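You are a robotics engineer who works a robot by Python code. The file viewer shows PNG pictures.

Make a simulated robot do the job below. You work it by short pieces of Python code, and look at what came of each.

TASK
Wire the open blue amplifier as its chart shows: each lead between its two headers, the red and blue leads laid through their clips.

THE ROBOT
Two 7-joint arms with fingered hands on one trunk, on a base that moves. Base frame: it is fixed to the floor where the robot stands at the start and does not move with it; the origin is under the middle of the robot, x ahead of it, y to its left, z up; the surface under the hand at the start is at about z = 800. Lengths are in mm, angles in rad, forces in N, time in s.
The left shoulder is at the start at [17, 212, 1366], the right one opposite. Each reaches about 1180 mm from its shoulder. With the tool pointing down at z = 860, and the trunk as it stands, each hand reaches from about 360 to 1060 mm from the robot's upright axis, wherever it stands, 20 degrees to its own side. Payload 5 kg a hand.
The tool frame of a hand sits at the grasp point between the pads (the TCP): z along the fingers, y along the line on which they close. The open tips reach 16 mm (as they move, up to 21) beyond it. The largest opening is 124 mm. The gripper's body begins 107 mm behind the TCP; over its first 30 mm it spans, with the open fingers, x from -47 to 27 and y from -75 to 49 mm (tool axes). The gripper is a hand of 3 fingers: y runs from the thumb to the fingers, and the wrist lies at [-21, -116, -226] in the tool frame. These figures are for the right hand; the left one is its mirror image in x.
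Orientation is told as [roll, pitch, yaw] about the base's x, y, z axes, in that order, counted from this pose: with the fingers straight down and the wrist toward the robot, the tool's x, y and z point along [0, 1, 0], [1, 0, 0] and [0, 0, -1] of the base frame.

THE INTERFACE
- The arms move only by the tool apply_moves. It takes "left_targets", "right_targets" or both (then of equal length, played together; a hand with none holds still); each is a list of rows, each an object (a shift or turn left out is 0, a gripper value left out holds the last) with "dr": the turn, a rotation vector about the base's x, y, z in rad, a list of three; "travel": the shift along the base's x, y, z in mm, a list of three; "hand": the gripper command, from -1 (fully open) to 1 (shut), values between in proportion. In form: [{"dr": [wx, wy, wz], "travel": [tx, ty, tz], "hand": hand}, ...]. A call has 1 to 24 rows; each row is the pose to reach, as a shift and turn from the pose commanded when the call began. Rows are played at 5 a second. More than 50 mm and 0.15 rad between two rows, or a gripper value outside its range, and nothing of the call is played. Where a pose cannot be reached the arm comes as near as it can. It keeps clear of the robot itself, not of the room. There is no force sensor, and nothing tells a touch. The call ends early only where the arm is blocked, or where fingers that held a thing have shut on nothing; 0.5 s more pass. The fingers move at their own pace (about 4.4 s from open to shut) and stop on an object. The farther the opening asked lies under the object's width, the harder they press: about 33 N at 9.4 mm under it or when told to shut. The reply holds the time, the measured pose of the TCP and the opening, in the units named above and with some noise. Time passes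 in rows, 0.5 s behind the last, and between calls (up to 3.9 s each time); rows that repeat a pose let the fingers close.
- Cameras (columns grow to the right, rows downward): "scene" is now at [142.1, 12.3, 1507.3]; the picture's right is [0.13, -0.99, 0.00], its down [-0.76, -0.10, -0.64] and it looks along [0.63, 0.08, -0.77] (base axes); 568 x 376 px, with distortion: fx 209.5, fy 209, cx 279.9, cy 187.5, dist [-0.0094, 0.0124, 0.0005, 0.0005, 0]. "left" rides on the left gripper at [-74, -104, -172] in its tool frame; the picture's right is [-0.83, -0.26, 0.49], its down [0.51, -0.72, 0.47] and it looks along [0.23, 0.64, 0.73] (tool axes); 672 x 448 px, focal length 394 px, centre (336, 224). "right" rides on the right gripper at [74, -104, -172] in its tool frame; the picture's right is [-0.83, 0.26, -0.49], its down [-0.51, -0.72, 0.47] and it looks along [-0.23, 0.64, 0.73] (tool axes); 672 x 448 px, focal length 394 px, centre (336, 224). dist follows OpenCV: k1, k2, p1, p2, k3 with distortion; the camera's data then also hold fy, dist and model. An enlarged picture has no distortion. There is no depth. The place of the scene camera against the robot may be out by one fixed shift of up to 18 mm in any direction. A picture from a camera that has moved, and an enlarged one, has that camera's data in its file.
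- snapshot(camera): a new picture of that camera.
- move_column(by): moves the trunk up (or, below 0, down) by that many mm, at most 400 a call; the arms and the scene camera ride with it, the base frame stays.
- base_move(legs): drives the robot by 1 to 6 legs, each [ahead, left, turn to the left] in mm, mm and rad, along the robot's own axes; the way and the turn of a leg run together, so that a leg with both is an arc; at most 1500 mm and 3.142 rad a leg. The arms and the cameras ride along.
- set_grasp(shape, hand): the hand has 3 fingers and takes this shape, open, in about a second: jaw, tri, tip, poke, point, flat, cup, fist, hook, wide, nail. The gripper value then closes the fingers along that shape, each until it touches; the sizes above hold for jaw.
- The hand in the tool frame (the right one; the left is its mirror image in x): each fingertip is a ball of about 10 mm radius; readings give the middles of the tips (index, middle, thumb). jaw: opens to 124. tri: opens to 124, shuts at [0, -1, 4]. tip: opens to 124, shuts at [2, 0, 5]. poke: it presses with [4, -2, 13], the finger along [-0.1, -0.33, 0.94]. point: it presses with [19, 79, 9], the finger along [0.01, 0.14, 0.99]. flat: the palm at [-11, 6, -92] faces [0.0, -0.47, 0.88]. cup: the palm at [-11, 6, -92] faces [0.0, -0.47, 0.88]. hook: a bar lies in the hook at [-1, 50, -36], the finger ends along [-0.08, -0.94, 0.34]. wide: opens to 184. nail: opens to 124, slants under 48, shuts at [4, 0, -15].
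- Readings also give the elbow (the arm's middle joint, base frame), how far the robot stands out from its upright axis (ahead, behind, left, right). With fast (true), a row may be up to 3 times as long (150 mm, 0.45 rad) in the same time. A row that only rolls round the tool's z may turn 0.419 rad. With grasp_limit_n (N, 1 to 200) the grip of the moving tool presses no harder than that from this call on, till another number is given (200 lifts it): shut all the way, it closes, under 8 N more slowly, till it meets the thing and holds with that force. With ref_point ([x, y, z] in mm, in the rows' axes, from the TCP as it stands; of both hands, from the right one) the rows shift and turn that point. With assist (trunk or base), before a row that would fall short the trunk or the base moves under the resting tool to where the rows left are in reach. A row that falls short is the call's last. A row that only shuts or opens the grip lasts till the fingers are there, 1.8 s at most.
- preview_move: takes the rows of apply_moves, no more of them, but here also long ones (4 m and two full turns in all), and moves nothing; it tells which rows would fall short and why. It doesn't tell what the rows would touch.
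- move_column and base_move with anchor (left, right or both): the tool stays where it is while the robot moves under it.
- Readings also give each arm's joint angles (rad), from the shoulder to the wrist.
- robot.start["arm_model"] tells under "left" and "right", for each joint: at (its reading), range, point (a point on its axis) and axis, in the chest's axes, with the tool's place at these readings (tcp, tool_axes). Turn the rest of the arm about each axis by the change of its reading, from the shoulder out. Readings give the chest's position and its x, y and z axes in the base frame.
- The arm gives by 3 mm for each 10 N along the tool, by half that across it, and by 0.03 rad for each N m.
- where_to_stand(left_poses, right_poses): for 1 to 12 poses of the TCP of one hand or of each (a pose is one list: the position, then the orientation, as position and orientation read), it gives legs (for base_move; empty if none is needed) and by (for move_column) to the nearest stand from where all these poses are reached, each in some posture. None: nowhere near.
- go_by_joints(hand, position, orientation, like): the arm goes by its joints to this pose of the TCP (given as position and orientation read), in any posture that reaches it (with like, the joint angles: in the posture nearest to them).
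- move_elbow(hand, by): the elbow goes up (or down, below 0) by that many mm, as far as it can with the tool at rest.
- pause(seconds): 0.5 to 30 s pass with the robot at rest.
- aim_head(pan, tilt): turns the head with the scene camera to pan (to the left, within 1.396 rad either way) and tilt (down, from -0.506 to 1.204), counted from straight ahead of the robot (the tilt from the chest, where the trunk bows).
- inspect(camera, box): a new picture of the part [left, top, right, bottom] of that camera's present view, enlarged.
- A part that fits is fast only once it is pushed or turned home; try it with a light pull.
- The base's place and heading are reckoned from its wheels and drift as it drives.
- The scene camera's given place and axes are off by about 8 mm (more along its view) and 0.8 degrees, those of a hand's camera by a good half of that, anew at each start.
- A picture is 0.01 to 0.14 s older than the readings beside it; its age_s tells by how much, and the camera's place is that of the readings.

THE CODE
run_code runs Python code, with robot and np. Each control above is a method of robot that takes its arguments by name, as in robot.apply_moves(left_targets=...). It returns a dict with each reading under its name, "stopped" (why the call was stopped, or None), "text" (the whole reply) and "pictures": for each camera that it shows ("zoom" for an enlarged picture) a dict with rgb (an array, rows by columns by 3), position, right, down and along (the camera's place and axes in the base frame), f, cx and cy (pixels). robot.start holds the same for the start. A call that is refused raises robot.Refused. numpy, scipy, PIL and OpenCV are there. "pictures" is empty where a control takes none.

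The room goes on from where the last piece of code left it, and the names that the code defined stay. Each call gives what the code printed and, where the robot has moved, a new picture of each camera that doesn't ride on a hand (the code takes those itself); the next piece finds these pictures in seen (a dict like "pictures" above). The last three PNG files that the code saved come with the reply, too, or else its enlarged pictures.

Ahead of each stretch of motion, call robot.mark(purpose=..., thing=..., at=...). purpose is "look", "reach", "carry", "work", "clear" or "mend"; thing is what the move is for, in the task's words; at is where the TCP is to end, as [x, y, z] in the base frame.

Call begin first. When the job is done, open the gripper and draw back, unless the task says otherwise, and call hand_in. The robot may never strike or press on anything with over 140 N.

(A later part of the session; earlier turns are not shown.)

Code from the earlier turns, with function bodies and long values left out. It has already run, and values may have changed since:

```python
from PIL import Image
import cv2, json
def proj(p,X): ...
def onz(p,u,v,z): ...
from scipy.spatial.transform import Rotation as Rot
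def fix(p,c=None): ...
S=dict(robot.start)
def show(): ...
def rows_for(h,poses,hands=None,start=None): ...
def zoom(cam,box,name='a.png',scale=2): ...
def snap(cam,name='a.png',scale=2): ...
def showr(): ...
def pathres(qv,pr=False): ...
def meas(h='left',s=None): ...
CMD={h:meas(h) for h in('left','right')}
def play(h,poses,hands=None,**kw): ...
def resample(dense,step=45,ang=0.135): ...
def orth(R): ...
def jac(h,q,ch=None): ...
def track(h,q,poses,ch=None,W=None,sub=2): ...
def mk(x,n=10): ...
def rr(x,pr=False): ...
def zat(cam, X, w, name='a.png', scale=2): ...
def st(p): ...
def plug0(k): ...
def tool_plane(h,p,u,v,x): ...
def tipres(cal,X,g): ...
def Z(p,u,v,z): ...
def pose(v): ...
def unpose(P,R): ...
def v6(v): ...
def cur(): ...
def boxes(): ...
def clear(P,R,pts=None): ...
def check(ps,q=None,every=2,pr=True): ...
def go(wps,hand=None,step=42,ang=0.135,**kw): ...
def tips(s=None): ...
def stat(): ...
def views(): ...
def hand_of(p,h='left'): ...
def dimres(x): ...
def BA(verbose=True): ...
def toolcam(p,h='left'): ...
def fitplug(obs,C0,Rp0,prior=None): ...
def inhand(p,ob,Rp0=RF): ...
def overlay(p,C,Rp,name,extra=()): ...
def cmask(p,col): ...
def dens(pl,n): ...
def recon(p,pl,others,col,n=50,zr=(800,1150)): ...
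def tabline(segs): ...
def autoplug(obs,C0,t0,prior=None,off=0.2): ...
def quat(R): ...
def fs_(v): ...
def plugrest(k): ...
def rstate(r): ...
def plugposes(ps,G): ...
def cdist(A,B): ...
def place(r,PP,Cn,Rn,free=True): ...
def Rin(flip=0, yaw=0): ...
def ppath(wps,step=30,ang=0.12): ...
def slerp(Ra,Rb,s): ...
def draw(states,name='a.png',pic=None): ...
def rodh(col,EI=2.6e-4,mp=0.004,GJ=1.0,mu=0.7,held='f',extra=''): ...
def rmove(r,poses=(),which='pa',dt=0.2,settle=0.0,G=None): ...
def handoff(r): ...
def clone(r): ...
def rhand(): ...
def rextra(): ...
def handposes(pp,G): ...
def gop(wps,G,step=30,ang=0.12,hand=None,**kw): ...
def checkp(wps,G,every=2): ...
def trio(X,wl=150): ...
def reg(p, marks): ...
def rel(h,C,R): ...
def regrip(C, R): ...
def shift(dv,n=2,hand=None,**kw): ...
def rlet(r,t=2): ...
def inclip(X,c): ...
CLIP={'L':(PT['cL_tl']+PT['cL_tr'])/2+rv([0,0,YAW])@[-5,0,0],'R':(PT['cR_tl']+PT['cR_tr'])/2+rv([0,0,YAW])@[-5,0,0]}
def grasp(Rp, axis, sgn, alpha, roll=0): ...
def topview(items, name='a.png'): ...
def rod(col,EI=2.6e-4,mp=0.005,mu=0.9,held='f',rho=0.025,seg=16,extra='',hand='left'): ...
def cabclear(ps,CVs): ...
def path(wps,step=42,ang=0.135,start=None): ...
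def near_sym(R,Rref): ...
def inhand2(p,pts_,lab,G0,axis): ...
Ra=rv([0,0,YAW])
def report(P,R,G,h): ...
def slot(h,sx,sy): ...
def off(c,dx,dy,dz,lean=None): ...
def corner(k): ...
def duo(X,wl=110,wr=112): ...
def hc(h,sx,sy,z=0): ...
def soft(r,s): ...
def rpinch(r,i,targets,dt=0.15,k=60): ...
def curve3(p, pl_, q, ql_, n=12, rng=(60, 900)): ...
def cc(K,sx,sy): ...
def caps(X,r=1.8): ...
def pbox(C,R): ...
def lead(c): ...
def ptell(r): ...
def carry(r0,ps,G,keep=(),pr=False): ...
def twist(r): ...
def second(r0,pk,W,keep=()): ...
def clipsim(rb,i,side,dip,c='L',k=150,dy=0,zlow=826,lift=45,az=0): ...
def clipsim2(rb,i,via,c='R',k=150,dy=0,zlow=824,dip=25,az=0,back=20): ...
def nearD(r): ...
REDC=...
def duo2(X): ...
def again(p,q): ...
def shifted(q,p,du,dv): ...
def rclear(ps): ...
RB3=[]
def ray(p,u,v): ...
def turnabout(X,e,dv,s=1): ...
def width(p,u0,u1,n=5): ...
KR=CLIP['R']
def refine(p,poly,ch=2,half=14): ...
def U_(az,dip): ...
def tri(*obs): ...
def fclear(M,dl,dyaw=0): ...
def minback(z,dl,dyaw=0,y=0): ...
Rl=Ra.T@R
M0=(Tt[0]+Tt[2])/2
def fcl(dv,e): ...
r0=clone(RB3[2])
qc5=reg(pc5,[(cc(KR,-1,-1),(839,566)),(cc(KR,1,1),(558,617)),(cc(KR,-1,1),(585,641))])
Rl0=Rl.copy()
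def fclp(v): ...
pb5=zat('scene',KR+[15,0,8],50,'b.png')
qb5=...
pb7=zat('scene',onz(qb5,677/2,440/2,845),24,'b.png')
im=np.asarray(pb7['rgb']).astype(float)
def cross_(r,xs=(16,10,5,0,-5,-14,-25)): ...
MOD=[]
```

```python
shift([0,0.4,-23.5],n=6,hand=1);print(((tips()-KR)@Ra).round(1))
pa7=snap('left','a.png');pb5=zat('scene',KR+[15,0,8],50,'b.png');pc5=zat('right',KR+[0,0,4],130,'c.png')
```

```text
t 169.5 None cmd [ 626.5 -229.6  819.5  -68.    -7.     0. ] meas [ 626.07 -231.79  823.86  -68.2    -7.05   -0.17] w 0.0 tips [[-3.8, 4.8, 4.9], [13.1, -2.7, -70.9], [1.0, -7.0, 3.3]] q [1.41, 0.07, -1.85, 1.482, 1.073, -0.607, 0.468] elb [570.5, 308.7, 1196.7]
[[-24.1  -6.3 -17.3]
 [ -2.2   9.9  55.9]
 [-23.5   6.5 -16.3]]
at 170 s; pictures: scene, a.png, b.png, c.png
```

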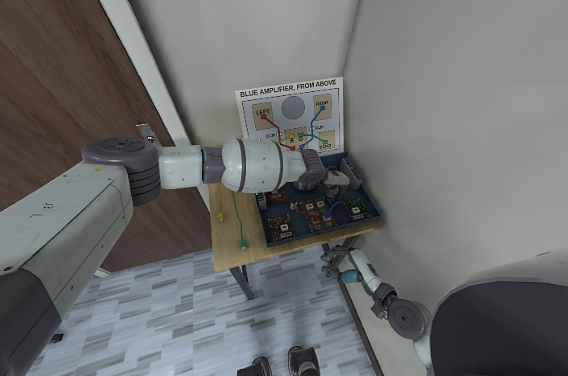

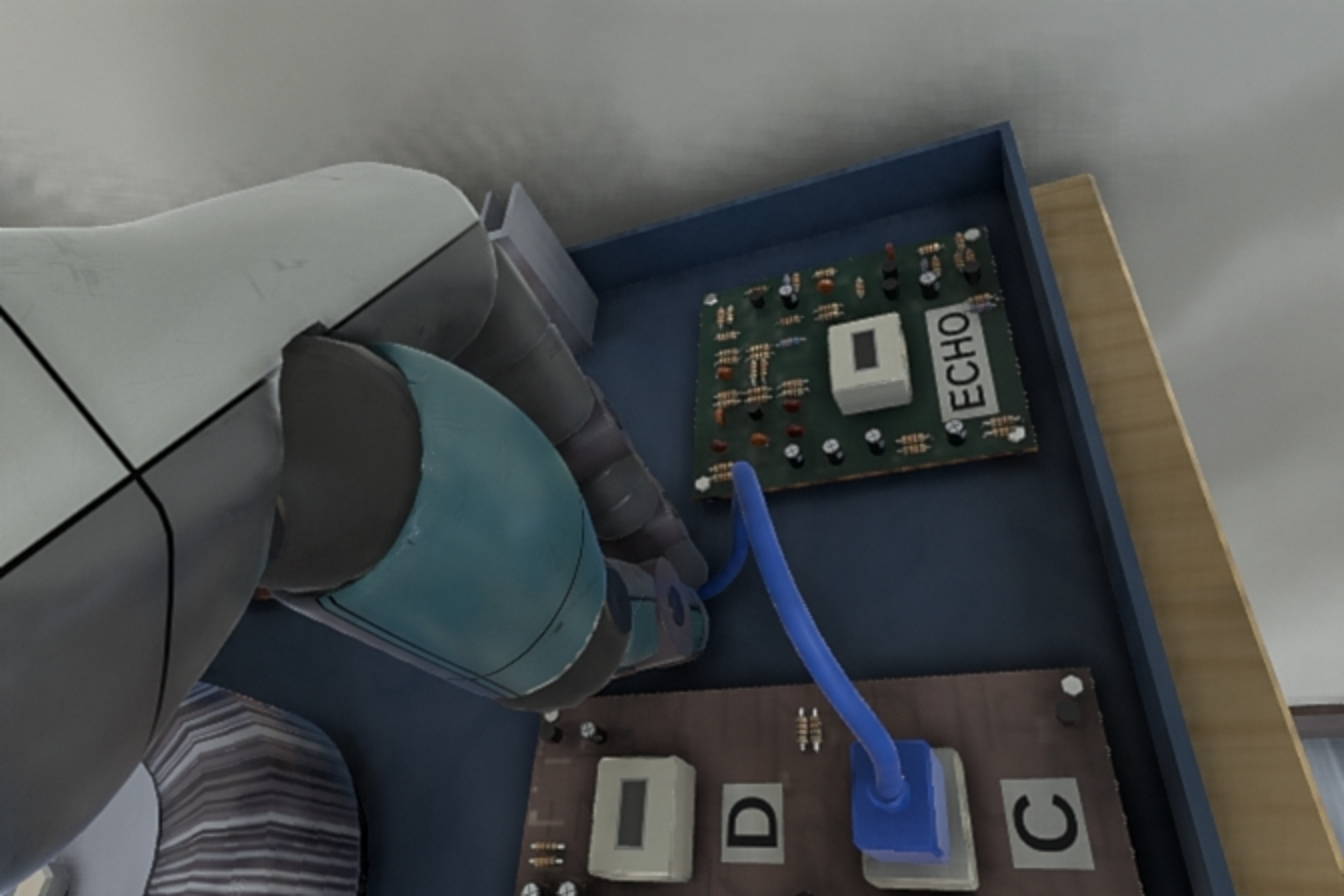

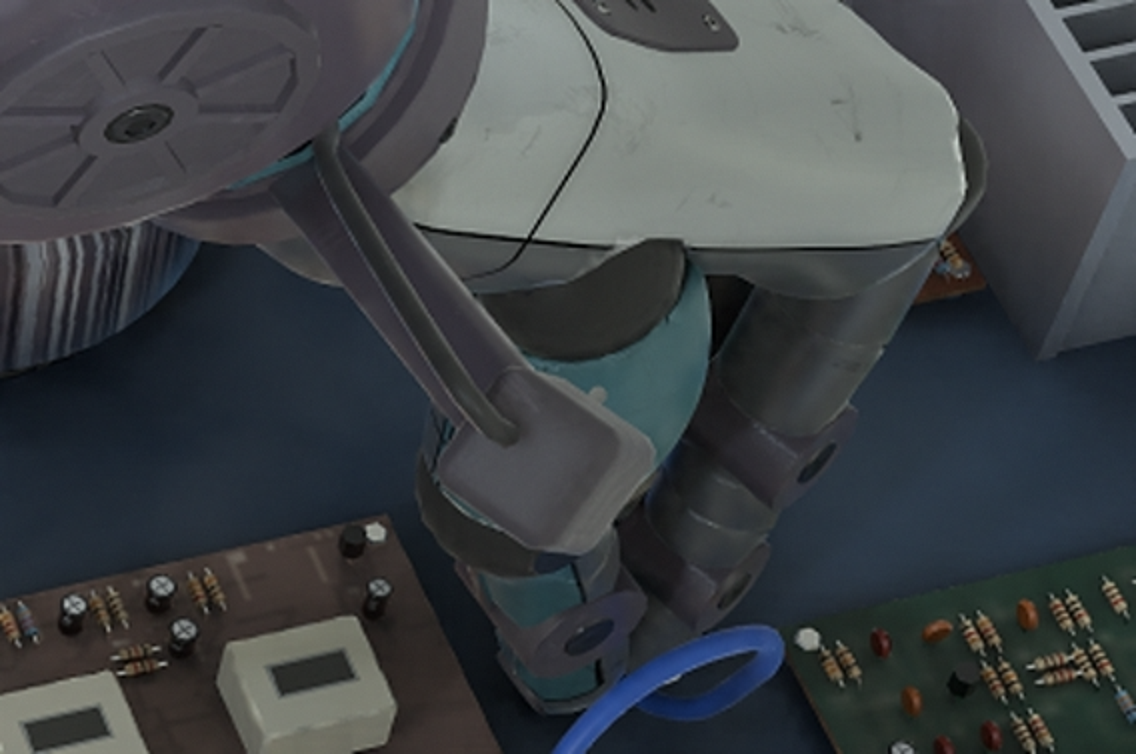

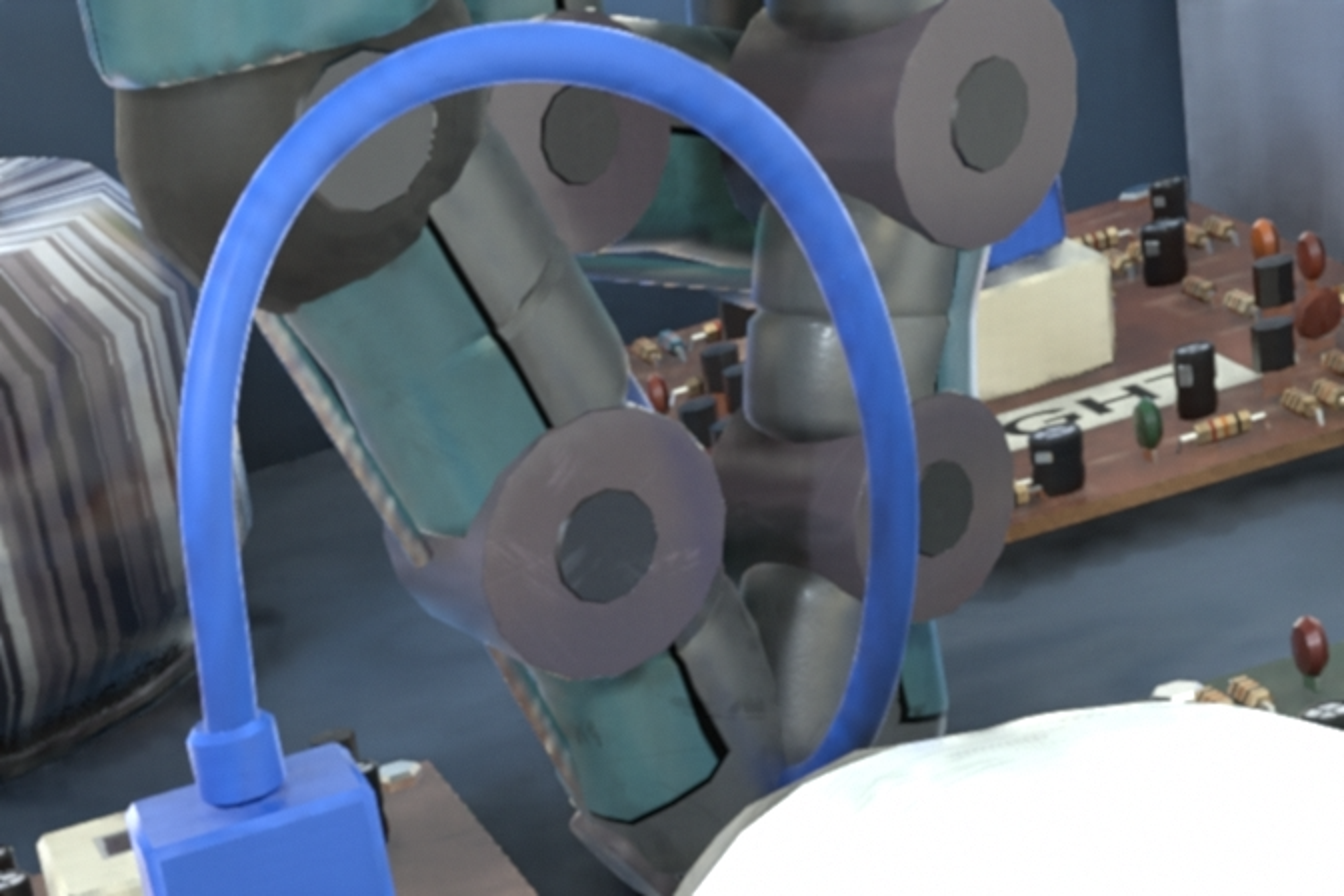

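```python
qc8=shifted(qc5,pc5,-7,-110)
o,dd=ray(qc8,620/2,405/2);o=(o-KR)@Ra;dd=dd@Ra;print([(o+dd*(x-o[0])/dd[0]).round(1).tolist() for x in(0,15,30,45,60,75)])
for r,k,az,dip in MOD[1:]:
  for da in(0,-25):
    r2=clone(r);rpinch(r2,10,[(KR+Ra@[-23.5,0,z],U_(az+da,dip)) for z in(0,0,-4,-8,-12,-16,-21,-21,-21,-21)],k=k);X=rstate(r2)[0];print(az+da,dip,cross_(r2,(-5,0,5,23,62)));print('    ',(proj(qc8,X[7:20]).T*2).round().astype(int).tolist())
pc9=zat('right',KR+[60,-10,50],200,'c.png');pb9=zat('scene',KR+[60,-20,40],90,'b.png')
```

```text
[[0.0, 5.4, 8.8], [15.0, 2.0, 4.9], [30.0, -1.3, 1.0], [45.0, -4.7, -2.9], [60.0, -8.1, -6.8], [75.0, -11.4, -10.7]]
-10 1 [[-5.2, -0.8, -19.8], [0.2, 0.0, -18.3], [5.1, 1.1, -16.7], [23.0, 4.8, -9.0], [62.0, 15.5, 34.0]]
     [[939, 682], [891, 769], [833, 802], [791, 773], [750, 709], [678, 635], [603, 549], [524, 450], [438, 337], [370, 208], [334, 63], [336, -89], [386, -234]]
-35 1 [[-5.0, -6.4, -3.3], [-0.1, -6.7, 5.8], [5.0, -6.9, 15.4], [23.0, -8.5, 55.5], [31.7, -12.7, 67.8]]
     [[856, 777], [805, 837], [772, 840], [789, 783], [804, 648], [769, 482], [732, 317], [692, 150], [652, -24], [628, -199], [628, -366], [655, -505], [710, -595]]
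-20 1 [[-4.9, -2.8, -18.3], [0.1, -2.2, -15.8], [5.0, -1.3, -12.9], [23.1, 2.2, -0.1], [54.9, 10.0, 45.3]]
     [[900, 689], [852, 775], [808, 807], [792, 777], [771, 696], [704, 595], [633, 485], [557, 366], [476, 237], [412, 96], [381, -58], [390, -213], [448, -350]]
-45 1 [[-5.0, -17.5, -11.6], [-0.0, -22.0, -5.4], [4.9, -26.1, 2.2], [22.9, -39.3, 58.6], [23.7, -39.7, 60.1]]
     [[809, 802], [757, 846], [737, 836], [783, 775], [858, 674], [910, 530], [940, 369], [952, 195], [954, 12], [953, -175], [952, -359], [957, -524], [968, -635]]
-10 -5 [[-5.1, -0.8, -21.8], [-0.1, 0.0, -21.0], [5.0, 1.1, -19.9], [23.1, 4.7, -13.8], [62.0, 16.7, 24.0]]
     [[933, 640], [887, 737], [832, 784], [791, 773], [752, 726], [680, 666], [607, 590], [528, 498], [440, 392], [370, 269], [329, 128], [325, -24], [368, -172]]
-35 -5 [[-5.1, -6.0, -3.9], [0.1, -6.2, 6.1], [5.0, -6.4, 15.7], [23.0, -7.6, 55.4], [31.6, -11.7, 67.3]]
     [[856, 736], [805, 808], [772, 826], [789, 786], [803, 655], [765, 490], [727, 324], [687, 157], [645, -16], [619, -191], [618, -357], [646, -496], [701, -586]]
at 170 s; pictures: c.png, b.png
```

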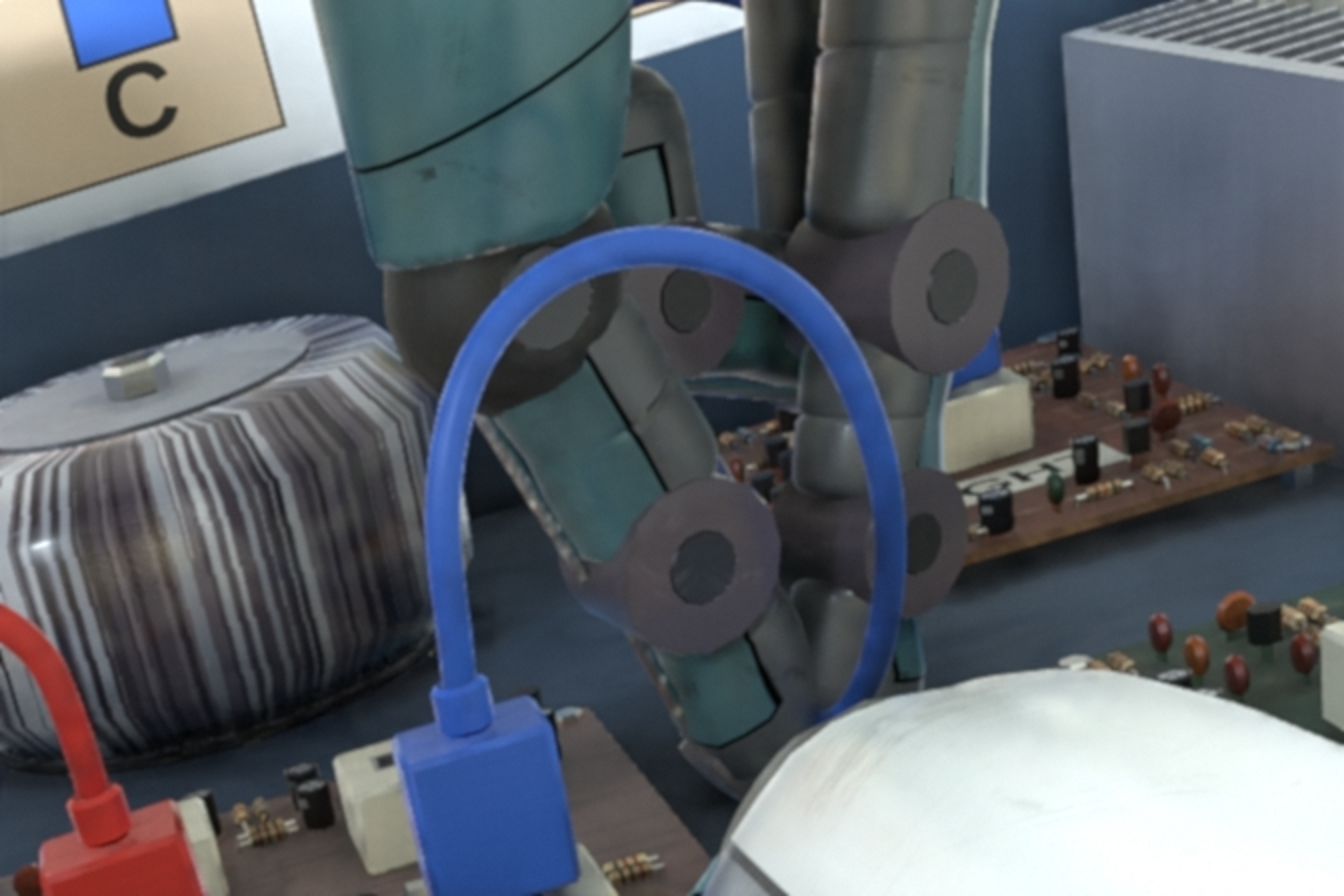

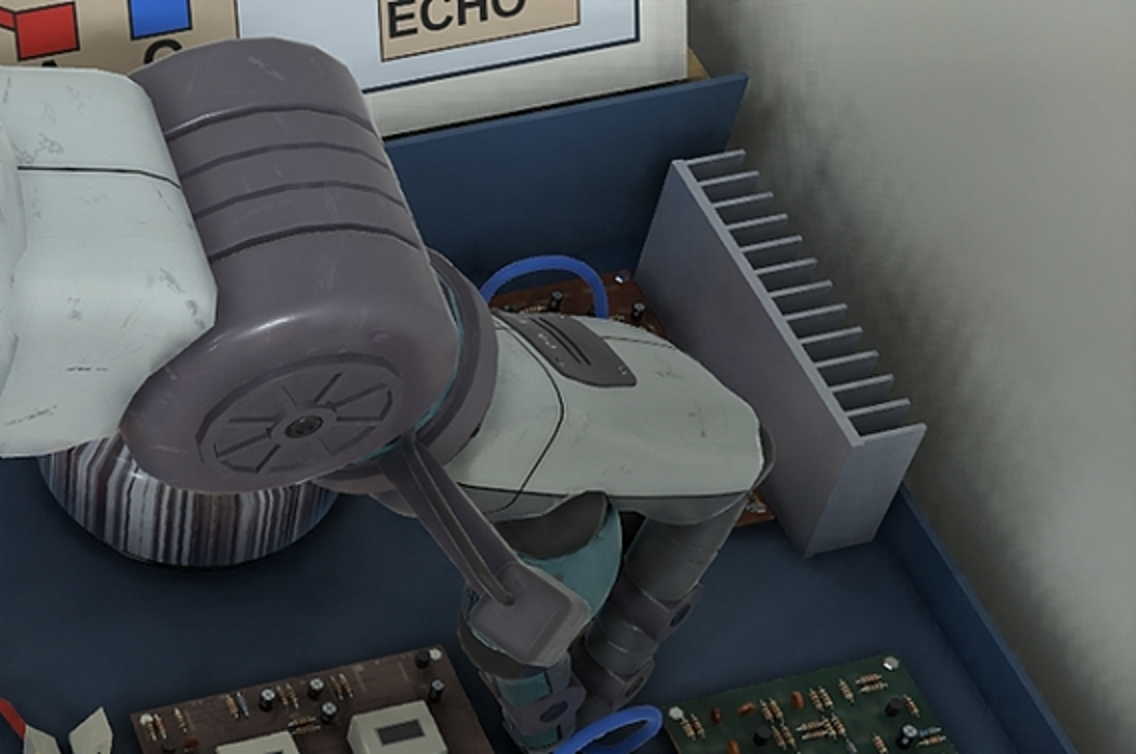

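```python
Xm=tips()[[0,2]].mean(0)
ps=[turnabout(Xm,[0,4,0],dv,s) for s,dv in((.6,[1.2,1.5,-1.2]),(1,[2,1.0,-2.0]),(1,[2,-1.5,-2.0]),(1,[2,-4,-2.0]))]
play('left',ps,[1]*4);stat();print(((tips()-KR)@Ra).round(1))
pa7=zat('left',KR+[20,10,-10],260,'a.png');pb9=zat('scene',KR+[50,-20,30],90,'b.png');pc5=zat('right',KR+[0,0,4],130,'c.png')
```

```text
t 170.8 None cmd [ 628.28 -233.55  817.43  -67.78  -10.75    1.41] meas [ 628.29 -233.97  822.56  -68.1   -10.48    1.4 ] w 0.0 tips [[-3.8, 4.8, 4.9], [13.1, -2.7, -70.9], [1.0, -7.0, 3.3]] q [1.421, 0.049, -1.857, 1.428, 1.23, -0.597, 0.37] elb [571.3, 302.4, 1202.5]
[[-21.9  -8.5 -18.5]
 [  4.7   7.3  53.1]
 [-21.2   4.3 -17.5]]
at 171 s; pictures: scene, a.png, b.png, c.png
```

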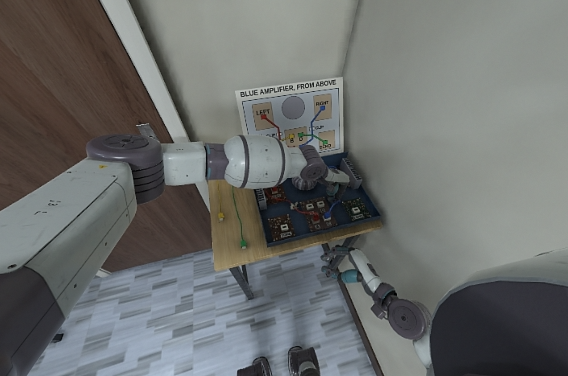

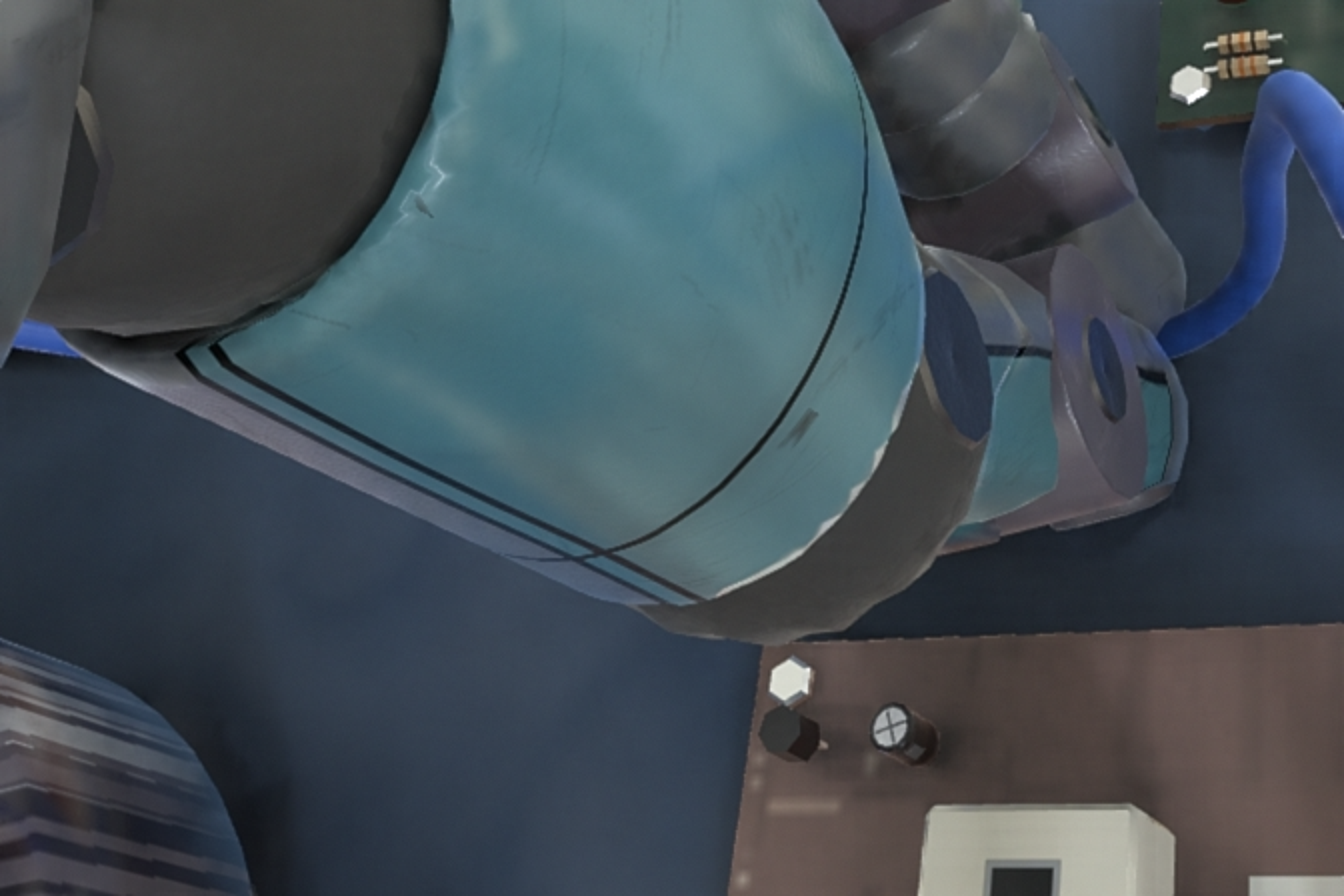

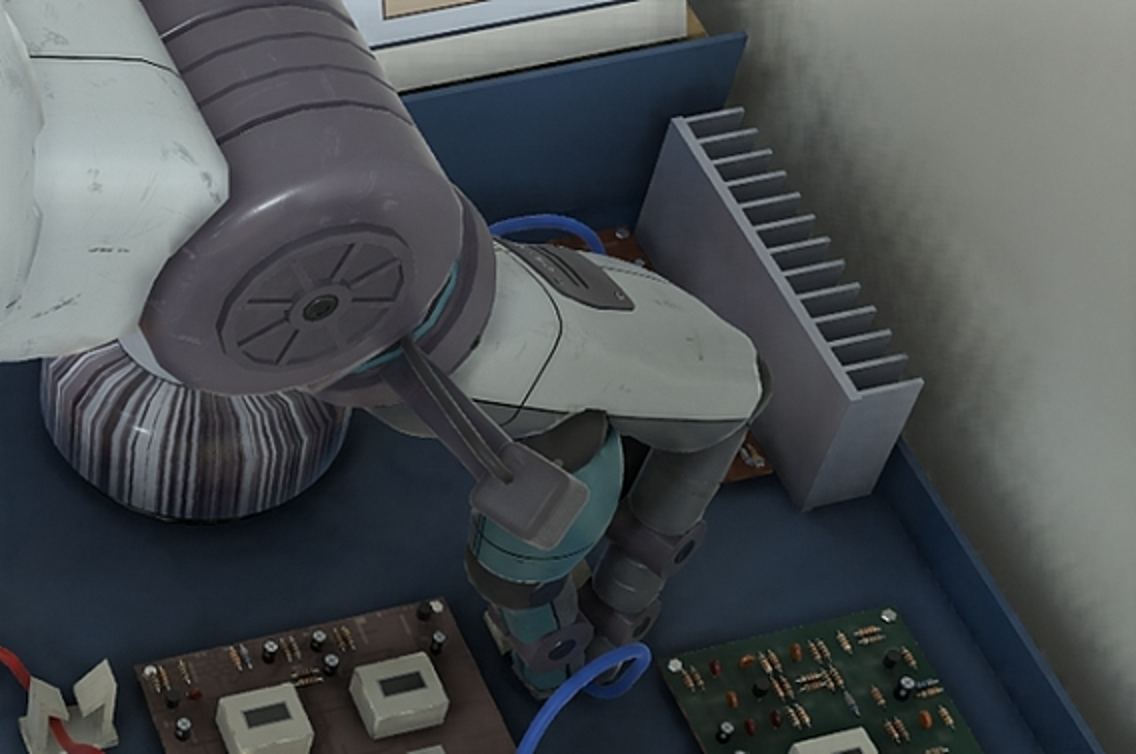

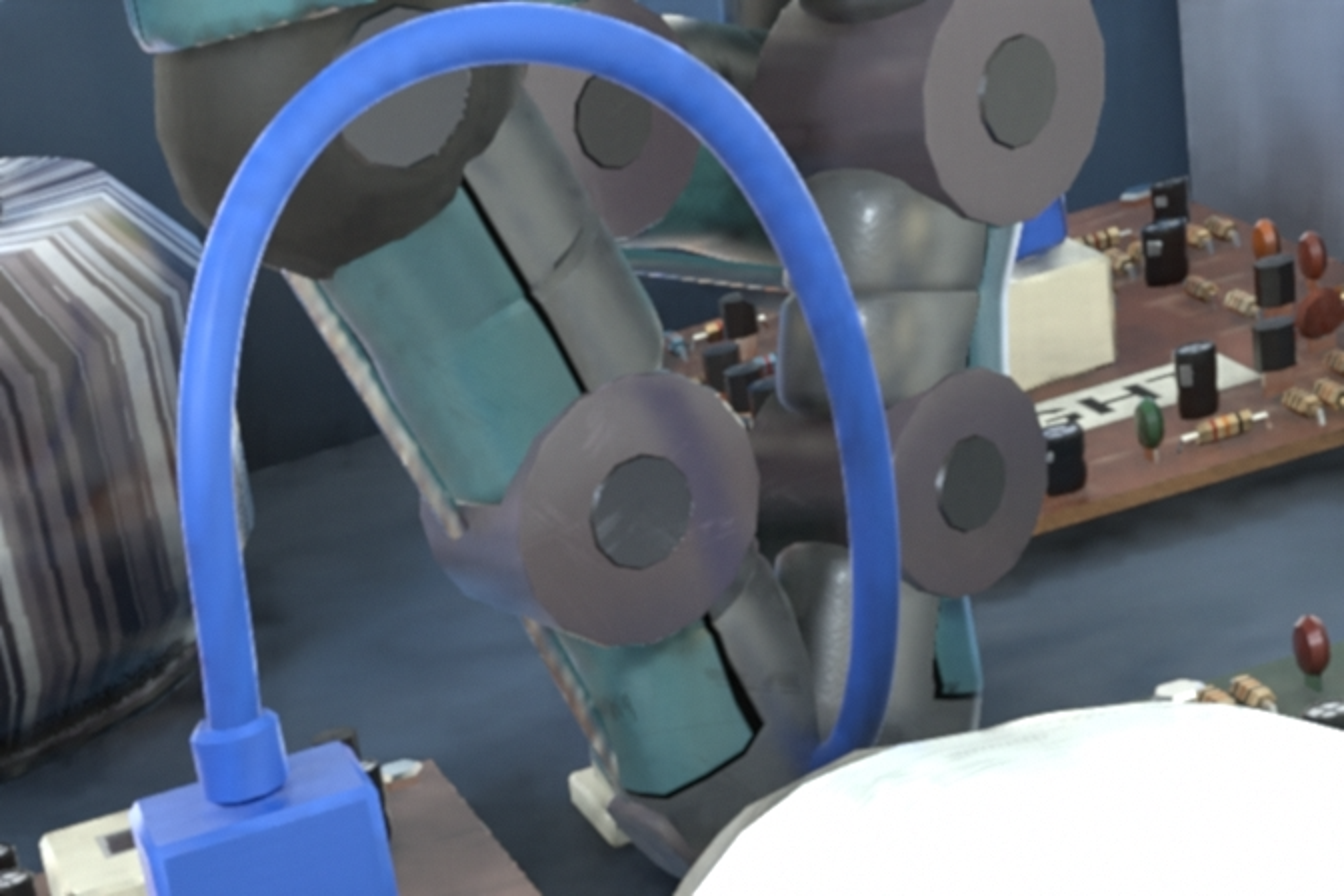

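```python
pb7=zat('scene',KR+[0,-6,-5],24,'b.png')
im=np.asarray(pb7['rgb']).astype(float);im=cv2.resize((255*(im[90:290,180:400]/255)**.6).astype(np.uint8),None,fx=5,fy=5,interpolation=cv2.INTER_CUBIC)
q=fix(pb7)
for x in(-5,5):
  for sy in(-1,1):
    U=(proj(q,np.array([KR+Ra@[x,sy*y,z] for y,z in((12,0),(2.5,-11.5),(2.5,-15))])).T-[180,90])*5;cv2.polylines(im,[U.astype(np.int32)],False,(0,255,0),1)
Image.fromarray(im).save('b.png')
```

```text
at 171 s; pictures: b.png
```

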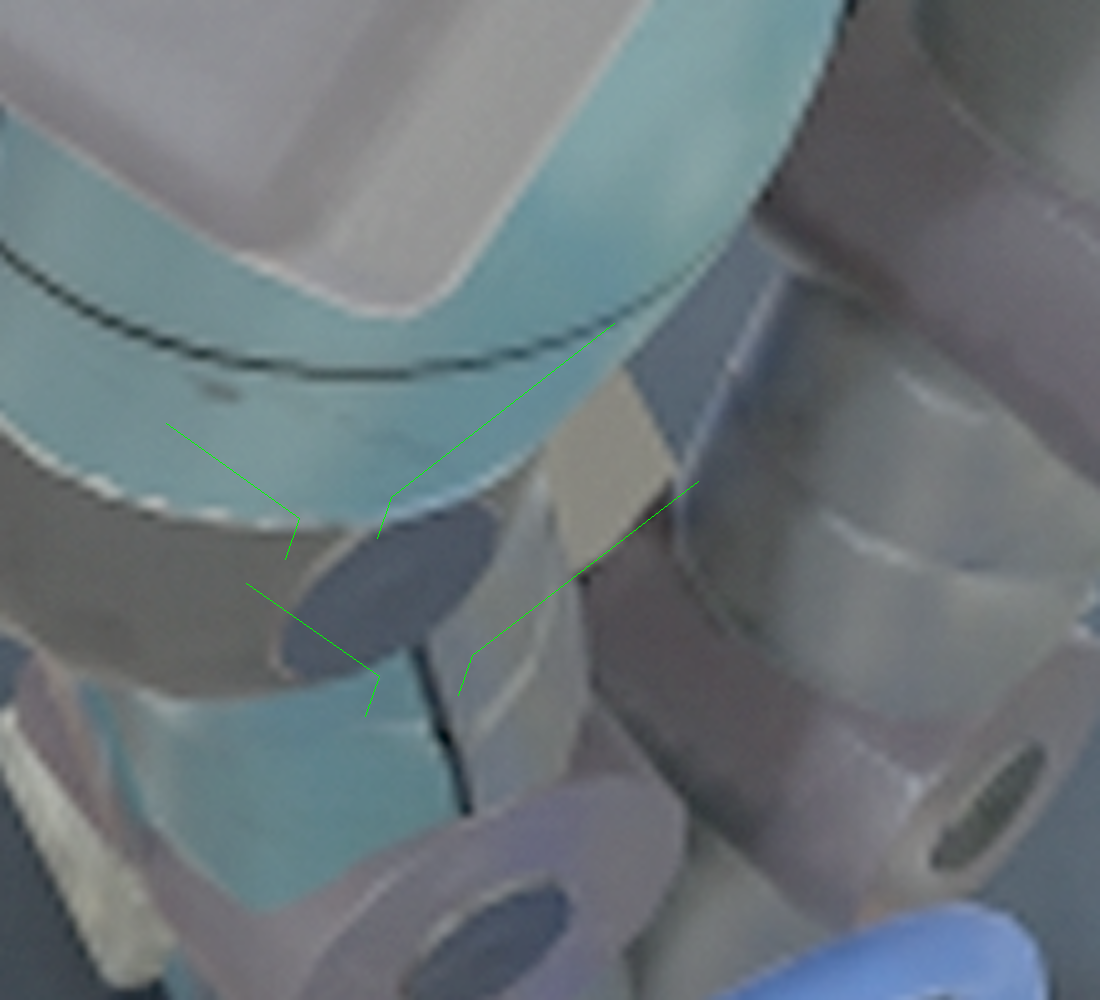

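```python
robot.mark(purpose='clear',thing='blue lead',at=[627,-235,824])
P,R=CMD['left'];dv=np.array([-1.0,-1.5,1.5])
play('left',[(P+dv,R),(P+dv,R)],[0.95,0.78]);stat();print(((tips()-KR)@Ra).round(1))
pa7=snap('left','a.png');pb7=zat('scene',KR+[0,-6,-5],40,'b.png');pc5=zat('right',KR+[0,0,4],130,'c.png')
```

```text
t 172.0 None cmd [ 627.28 -235.05  818.93  -67.78  -10.75    1.41] meas [ 626.99 -235.89  822.46  -68.04  -10.54    1.11] w 18.7 tips [[-1.5, 17.0, 4.2], [13.2, -4.3, -57.8], [-1.2, -15.1, 3.3]] q [1.417, 0.049, -1.855, 1.429, 1.225, -0.593, 0.374] elb [572.9, 299.7, 1202.1]
[[-16.8 -21.1 -18.6]
 [  0.5   6.8  40.1]
 [-27.4   9.2 -17.1]]
at 173 s; pictures: scene, a.png, b.png, c.png
```

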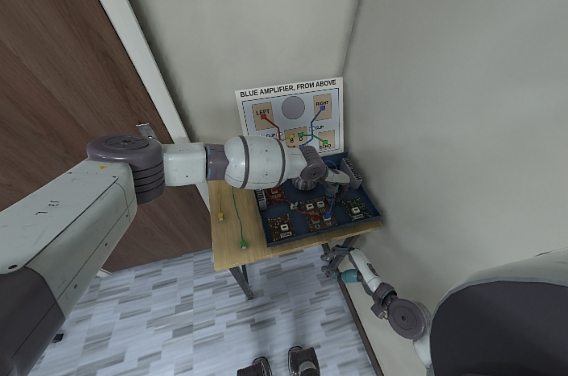

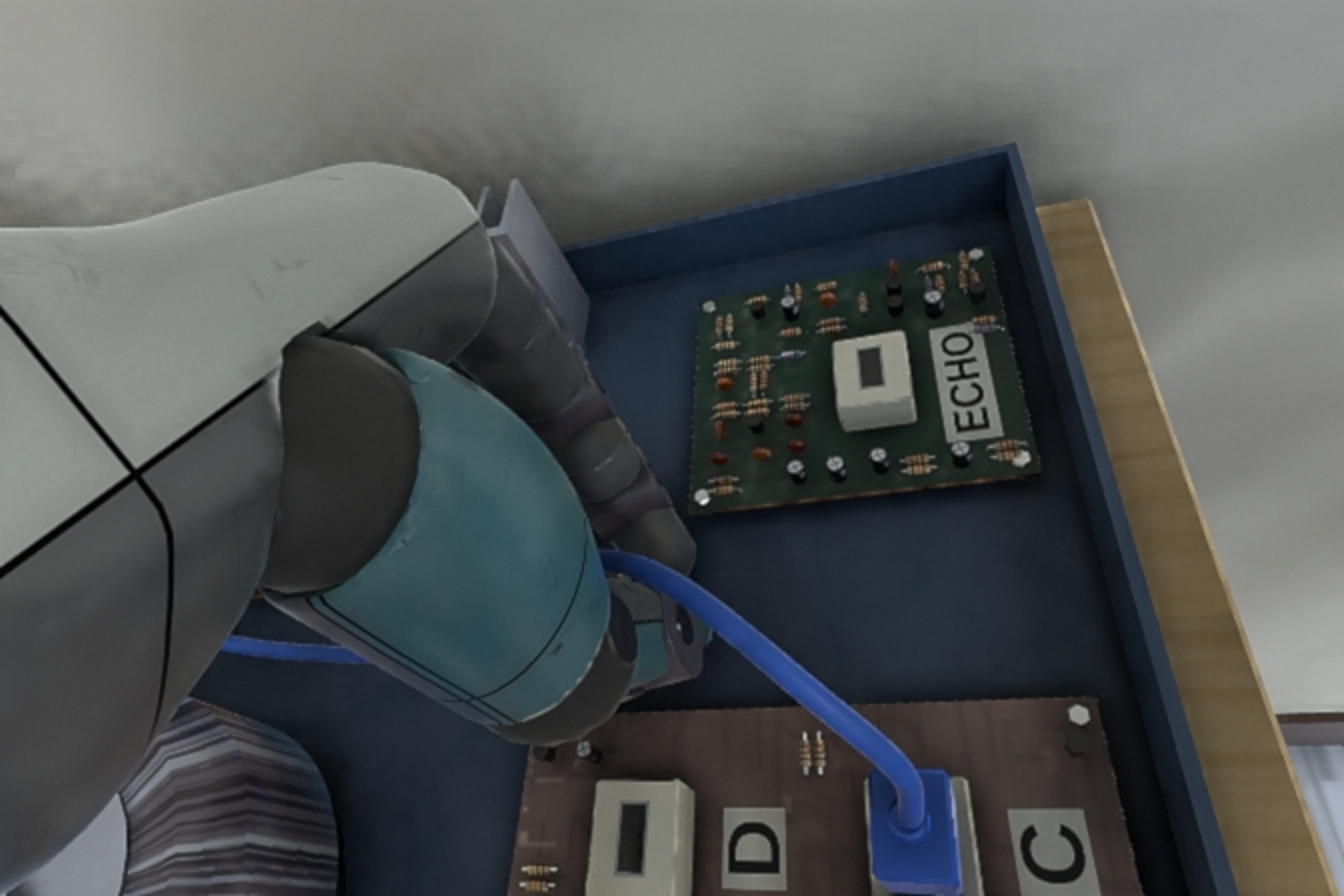

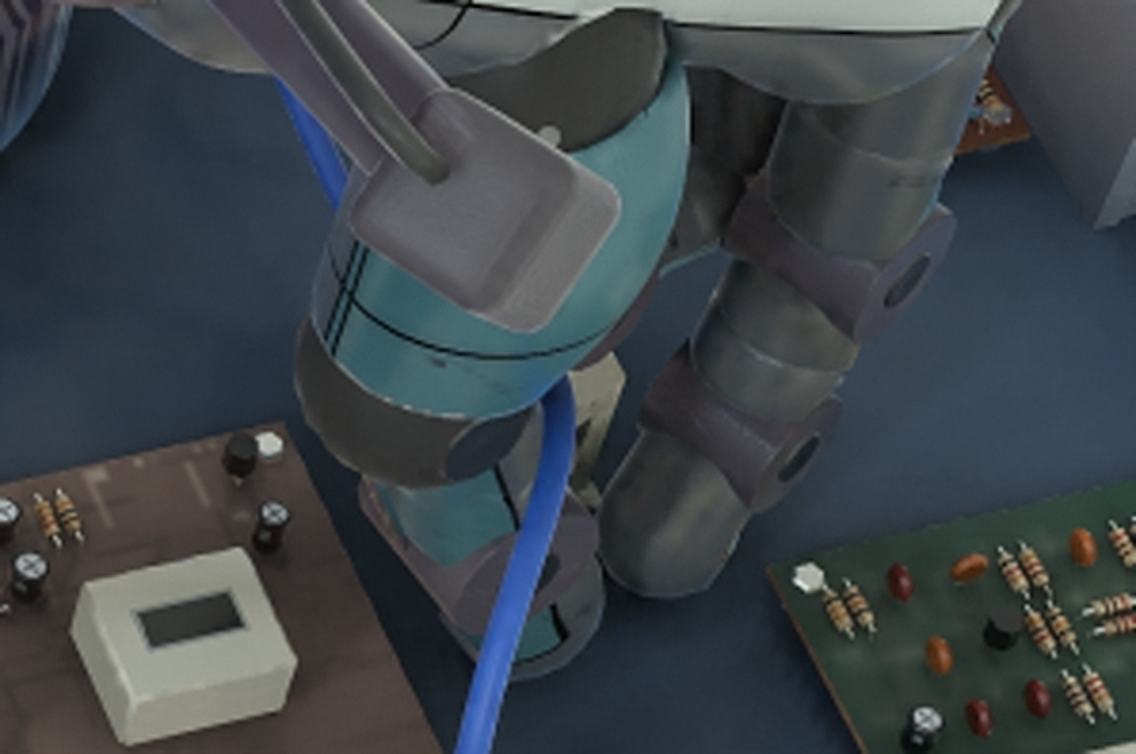

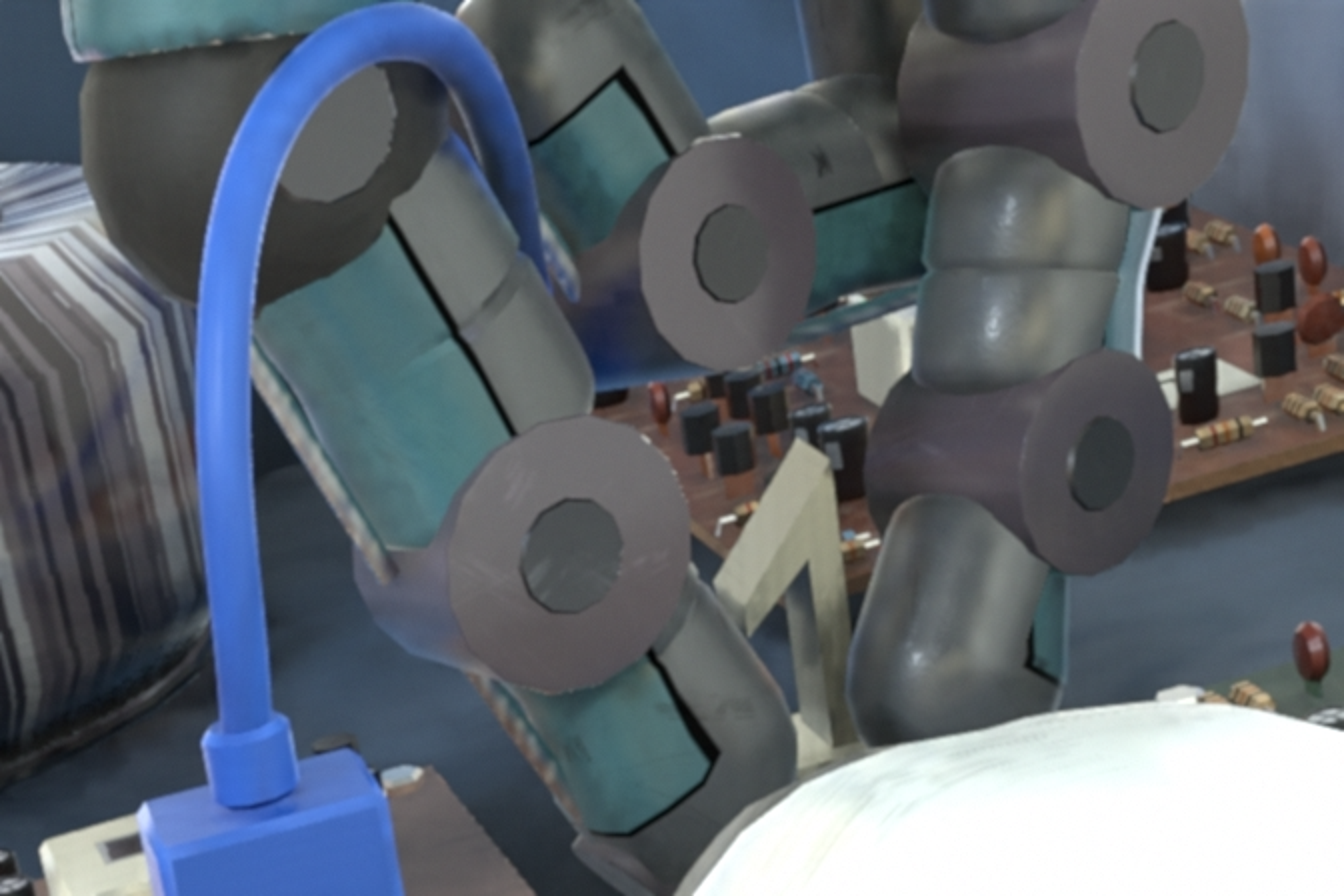

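```python
m=RB3[2]['m'];print(m.dof_damping[:9],m.dof_armature[:9],m.jnt_stiffness[:6],m.dof_frictionloss[:6],m.geom_friction[[0,-1]],m.opt.timestep,m.opt.viscosity,m.body_mass[m.body('s5').id],m.opt.cone,m.opt.impratio)
print([(m.geom(g).name,m.geom_type[g],(m.geom_size[g]*1000).round(1).tolist()) for g in range(m.ngeom) if np.linalg.norm(RB3[2]['d'].geom_xpos[g]*1000-KR)<35 and m.geom_bodyid[g]==0]);print(m.geom_size[m.body('s5').geomadr[0]])
print(np.c_[(REDC-CLIP['L'])@Ra,np.r_[0,np.cumsum(np.linalg.norm(np.diff(REDC,axis=0),axis=1))]].round())
views();pb9=zat('scene',KR+[30,10,30],120,'b.png')
```

```text
[0. 0. 0. 0. 0. 0. 0. 0. 0.] [0. 0. 0. 0. 0. 0. 0. 0. 0.] [0.   0.02 0.01 0.01 0.01 0.01] [0. 0. 0. 0. 0. 0.] [[1.   0.01 0.  ]
 [1.   0.01 0.  ]] 0.001 0.0 0.0003920345704579002 1 10.0
[('', np.int32(6), [7.0, 14.0, 2.2]), ('', np.int32(6), [5.0, 1.5, 14.5]), ('', np.int32(6), [5.0, 1.5, 14.5]), ('', np.int32(6), [5.0, 7.4, 1.0]), ('', np.int32(6), [5.0, 7.4, 1.0])]
[0.   0.01 0.  ]
[[-80. -57.   9.   0.]
 [-80. -54.  27.  18.]
 [-82. -39.  43.  40.]
 [-79. -22.  46.  58.]
 [-71.  -6.  44.  76.]
 [-55.   7.  35.  98.]
 [-42.   9.  26. 114.]
 [-24.   8.   2. 144.]
 [ -6.   5. -13. 168.]
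 [ 11.  12. -17. 186.]
 [ 39.  34. -19. 222.]
 [ 41.  48. -14. 237.]
 [ 48.  76.  -0. 269.]
 [ 60.  94.  23. 301.]
 [ 75.  87.  47. 330.]
 [ 81.  74.  48. 345.]
 [ 90.  58.  27. 372.]
 [ 89.  57.   9. 390.]]
at 173 s; pictures: s.png, r.png, b.png
```

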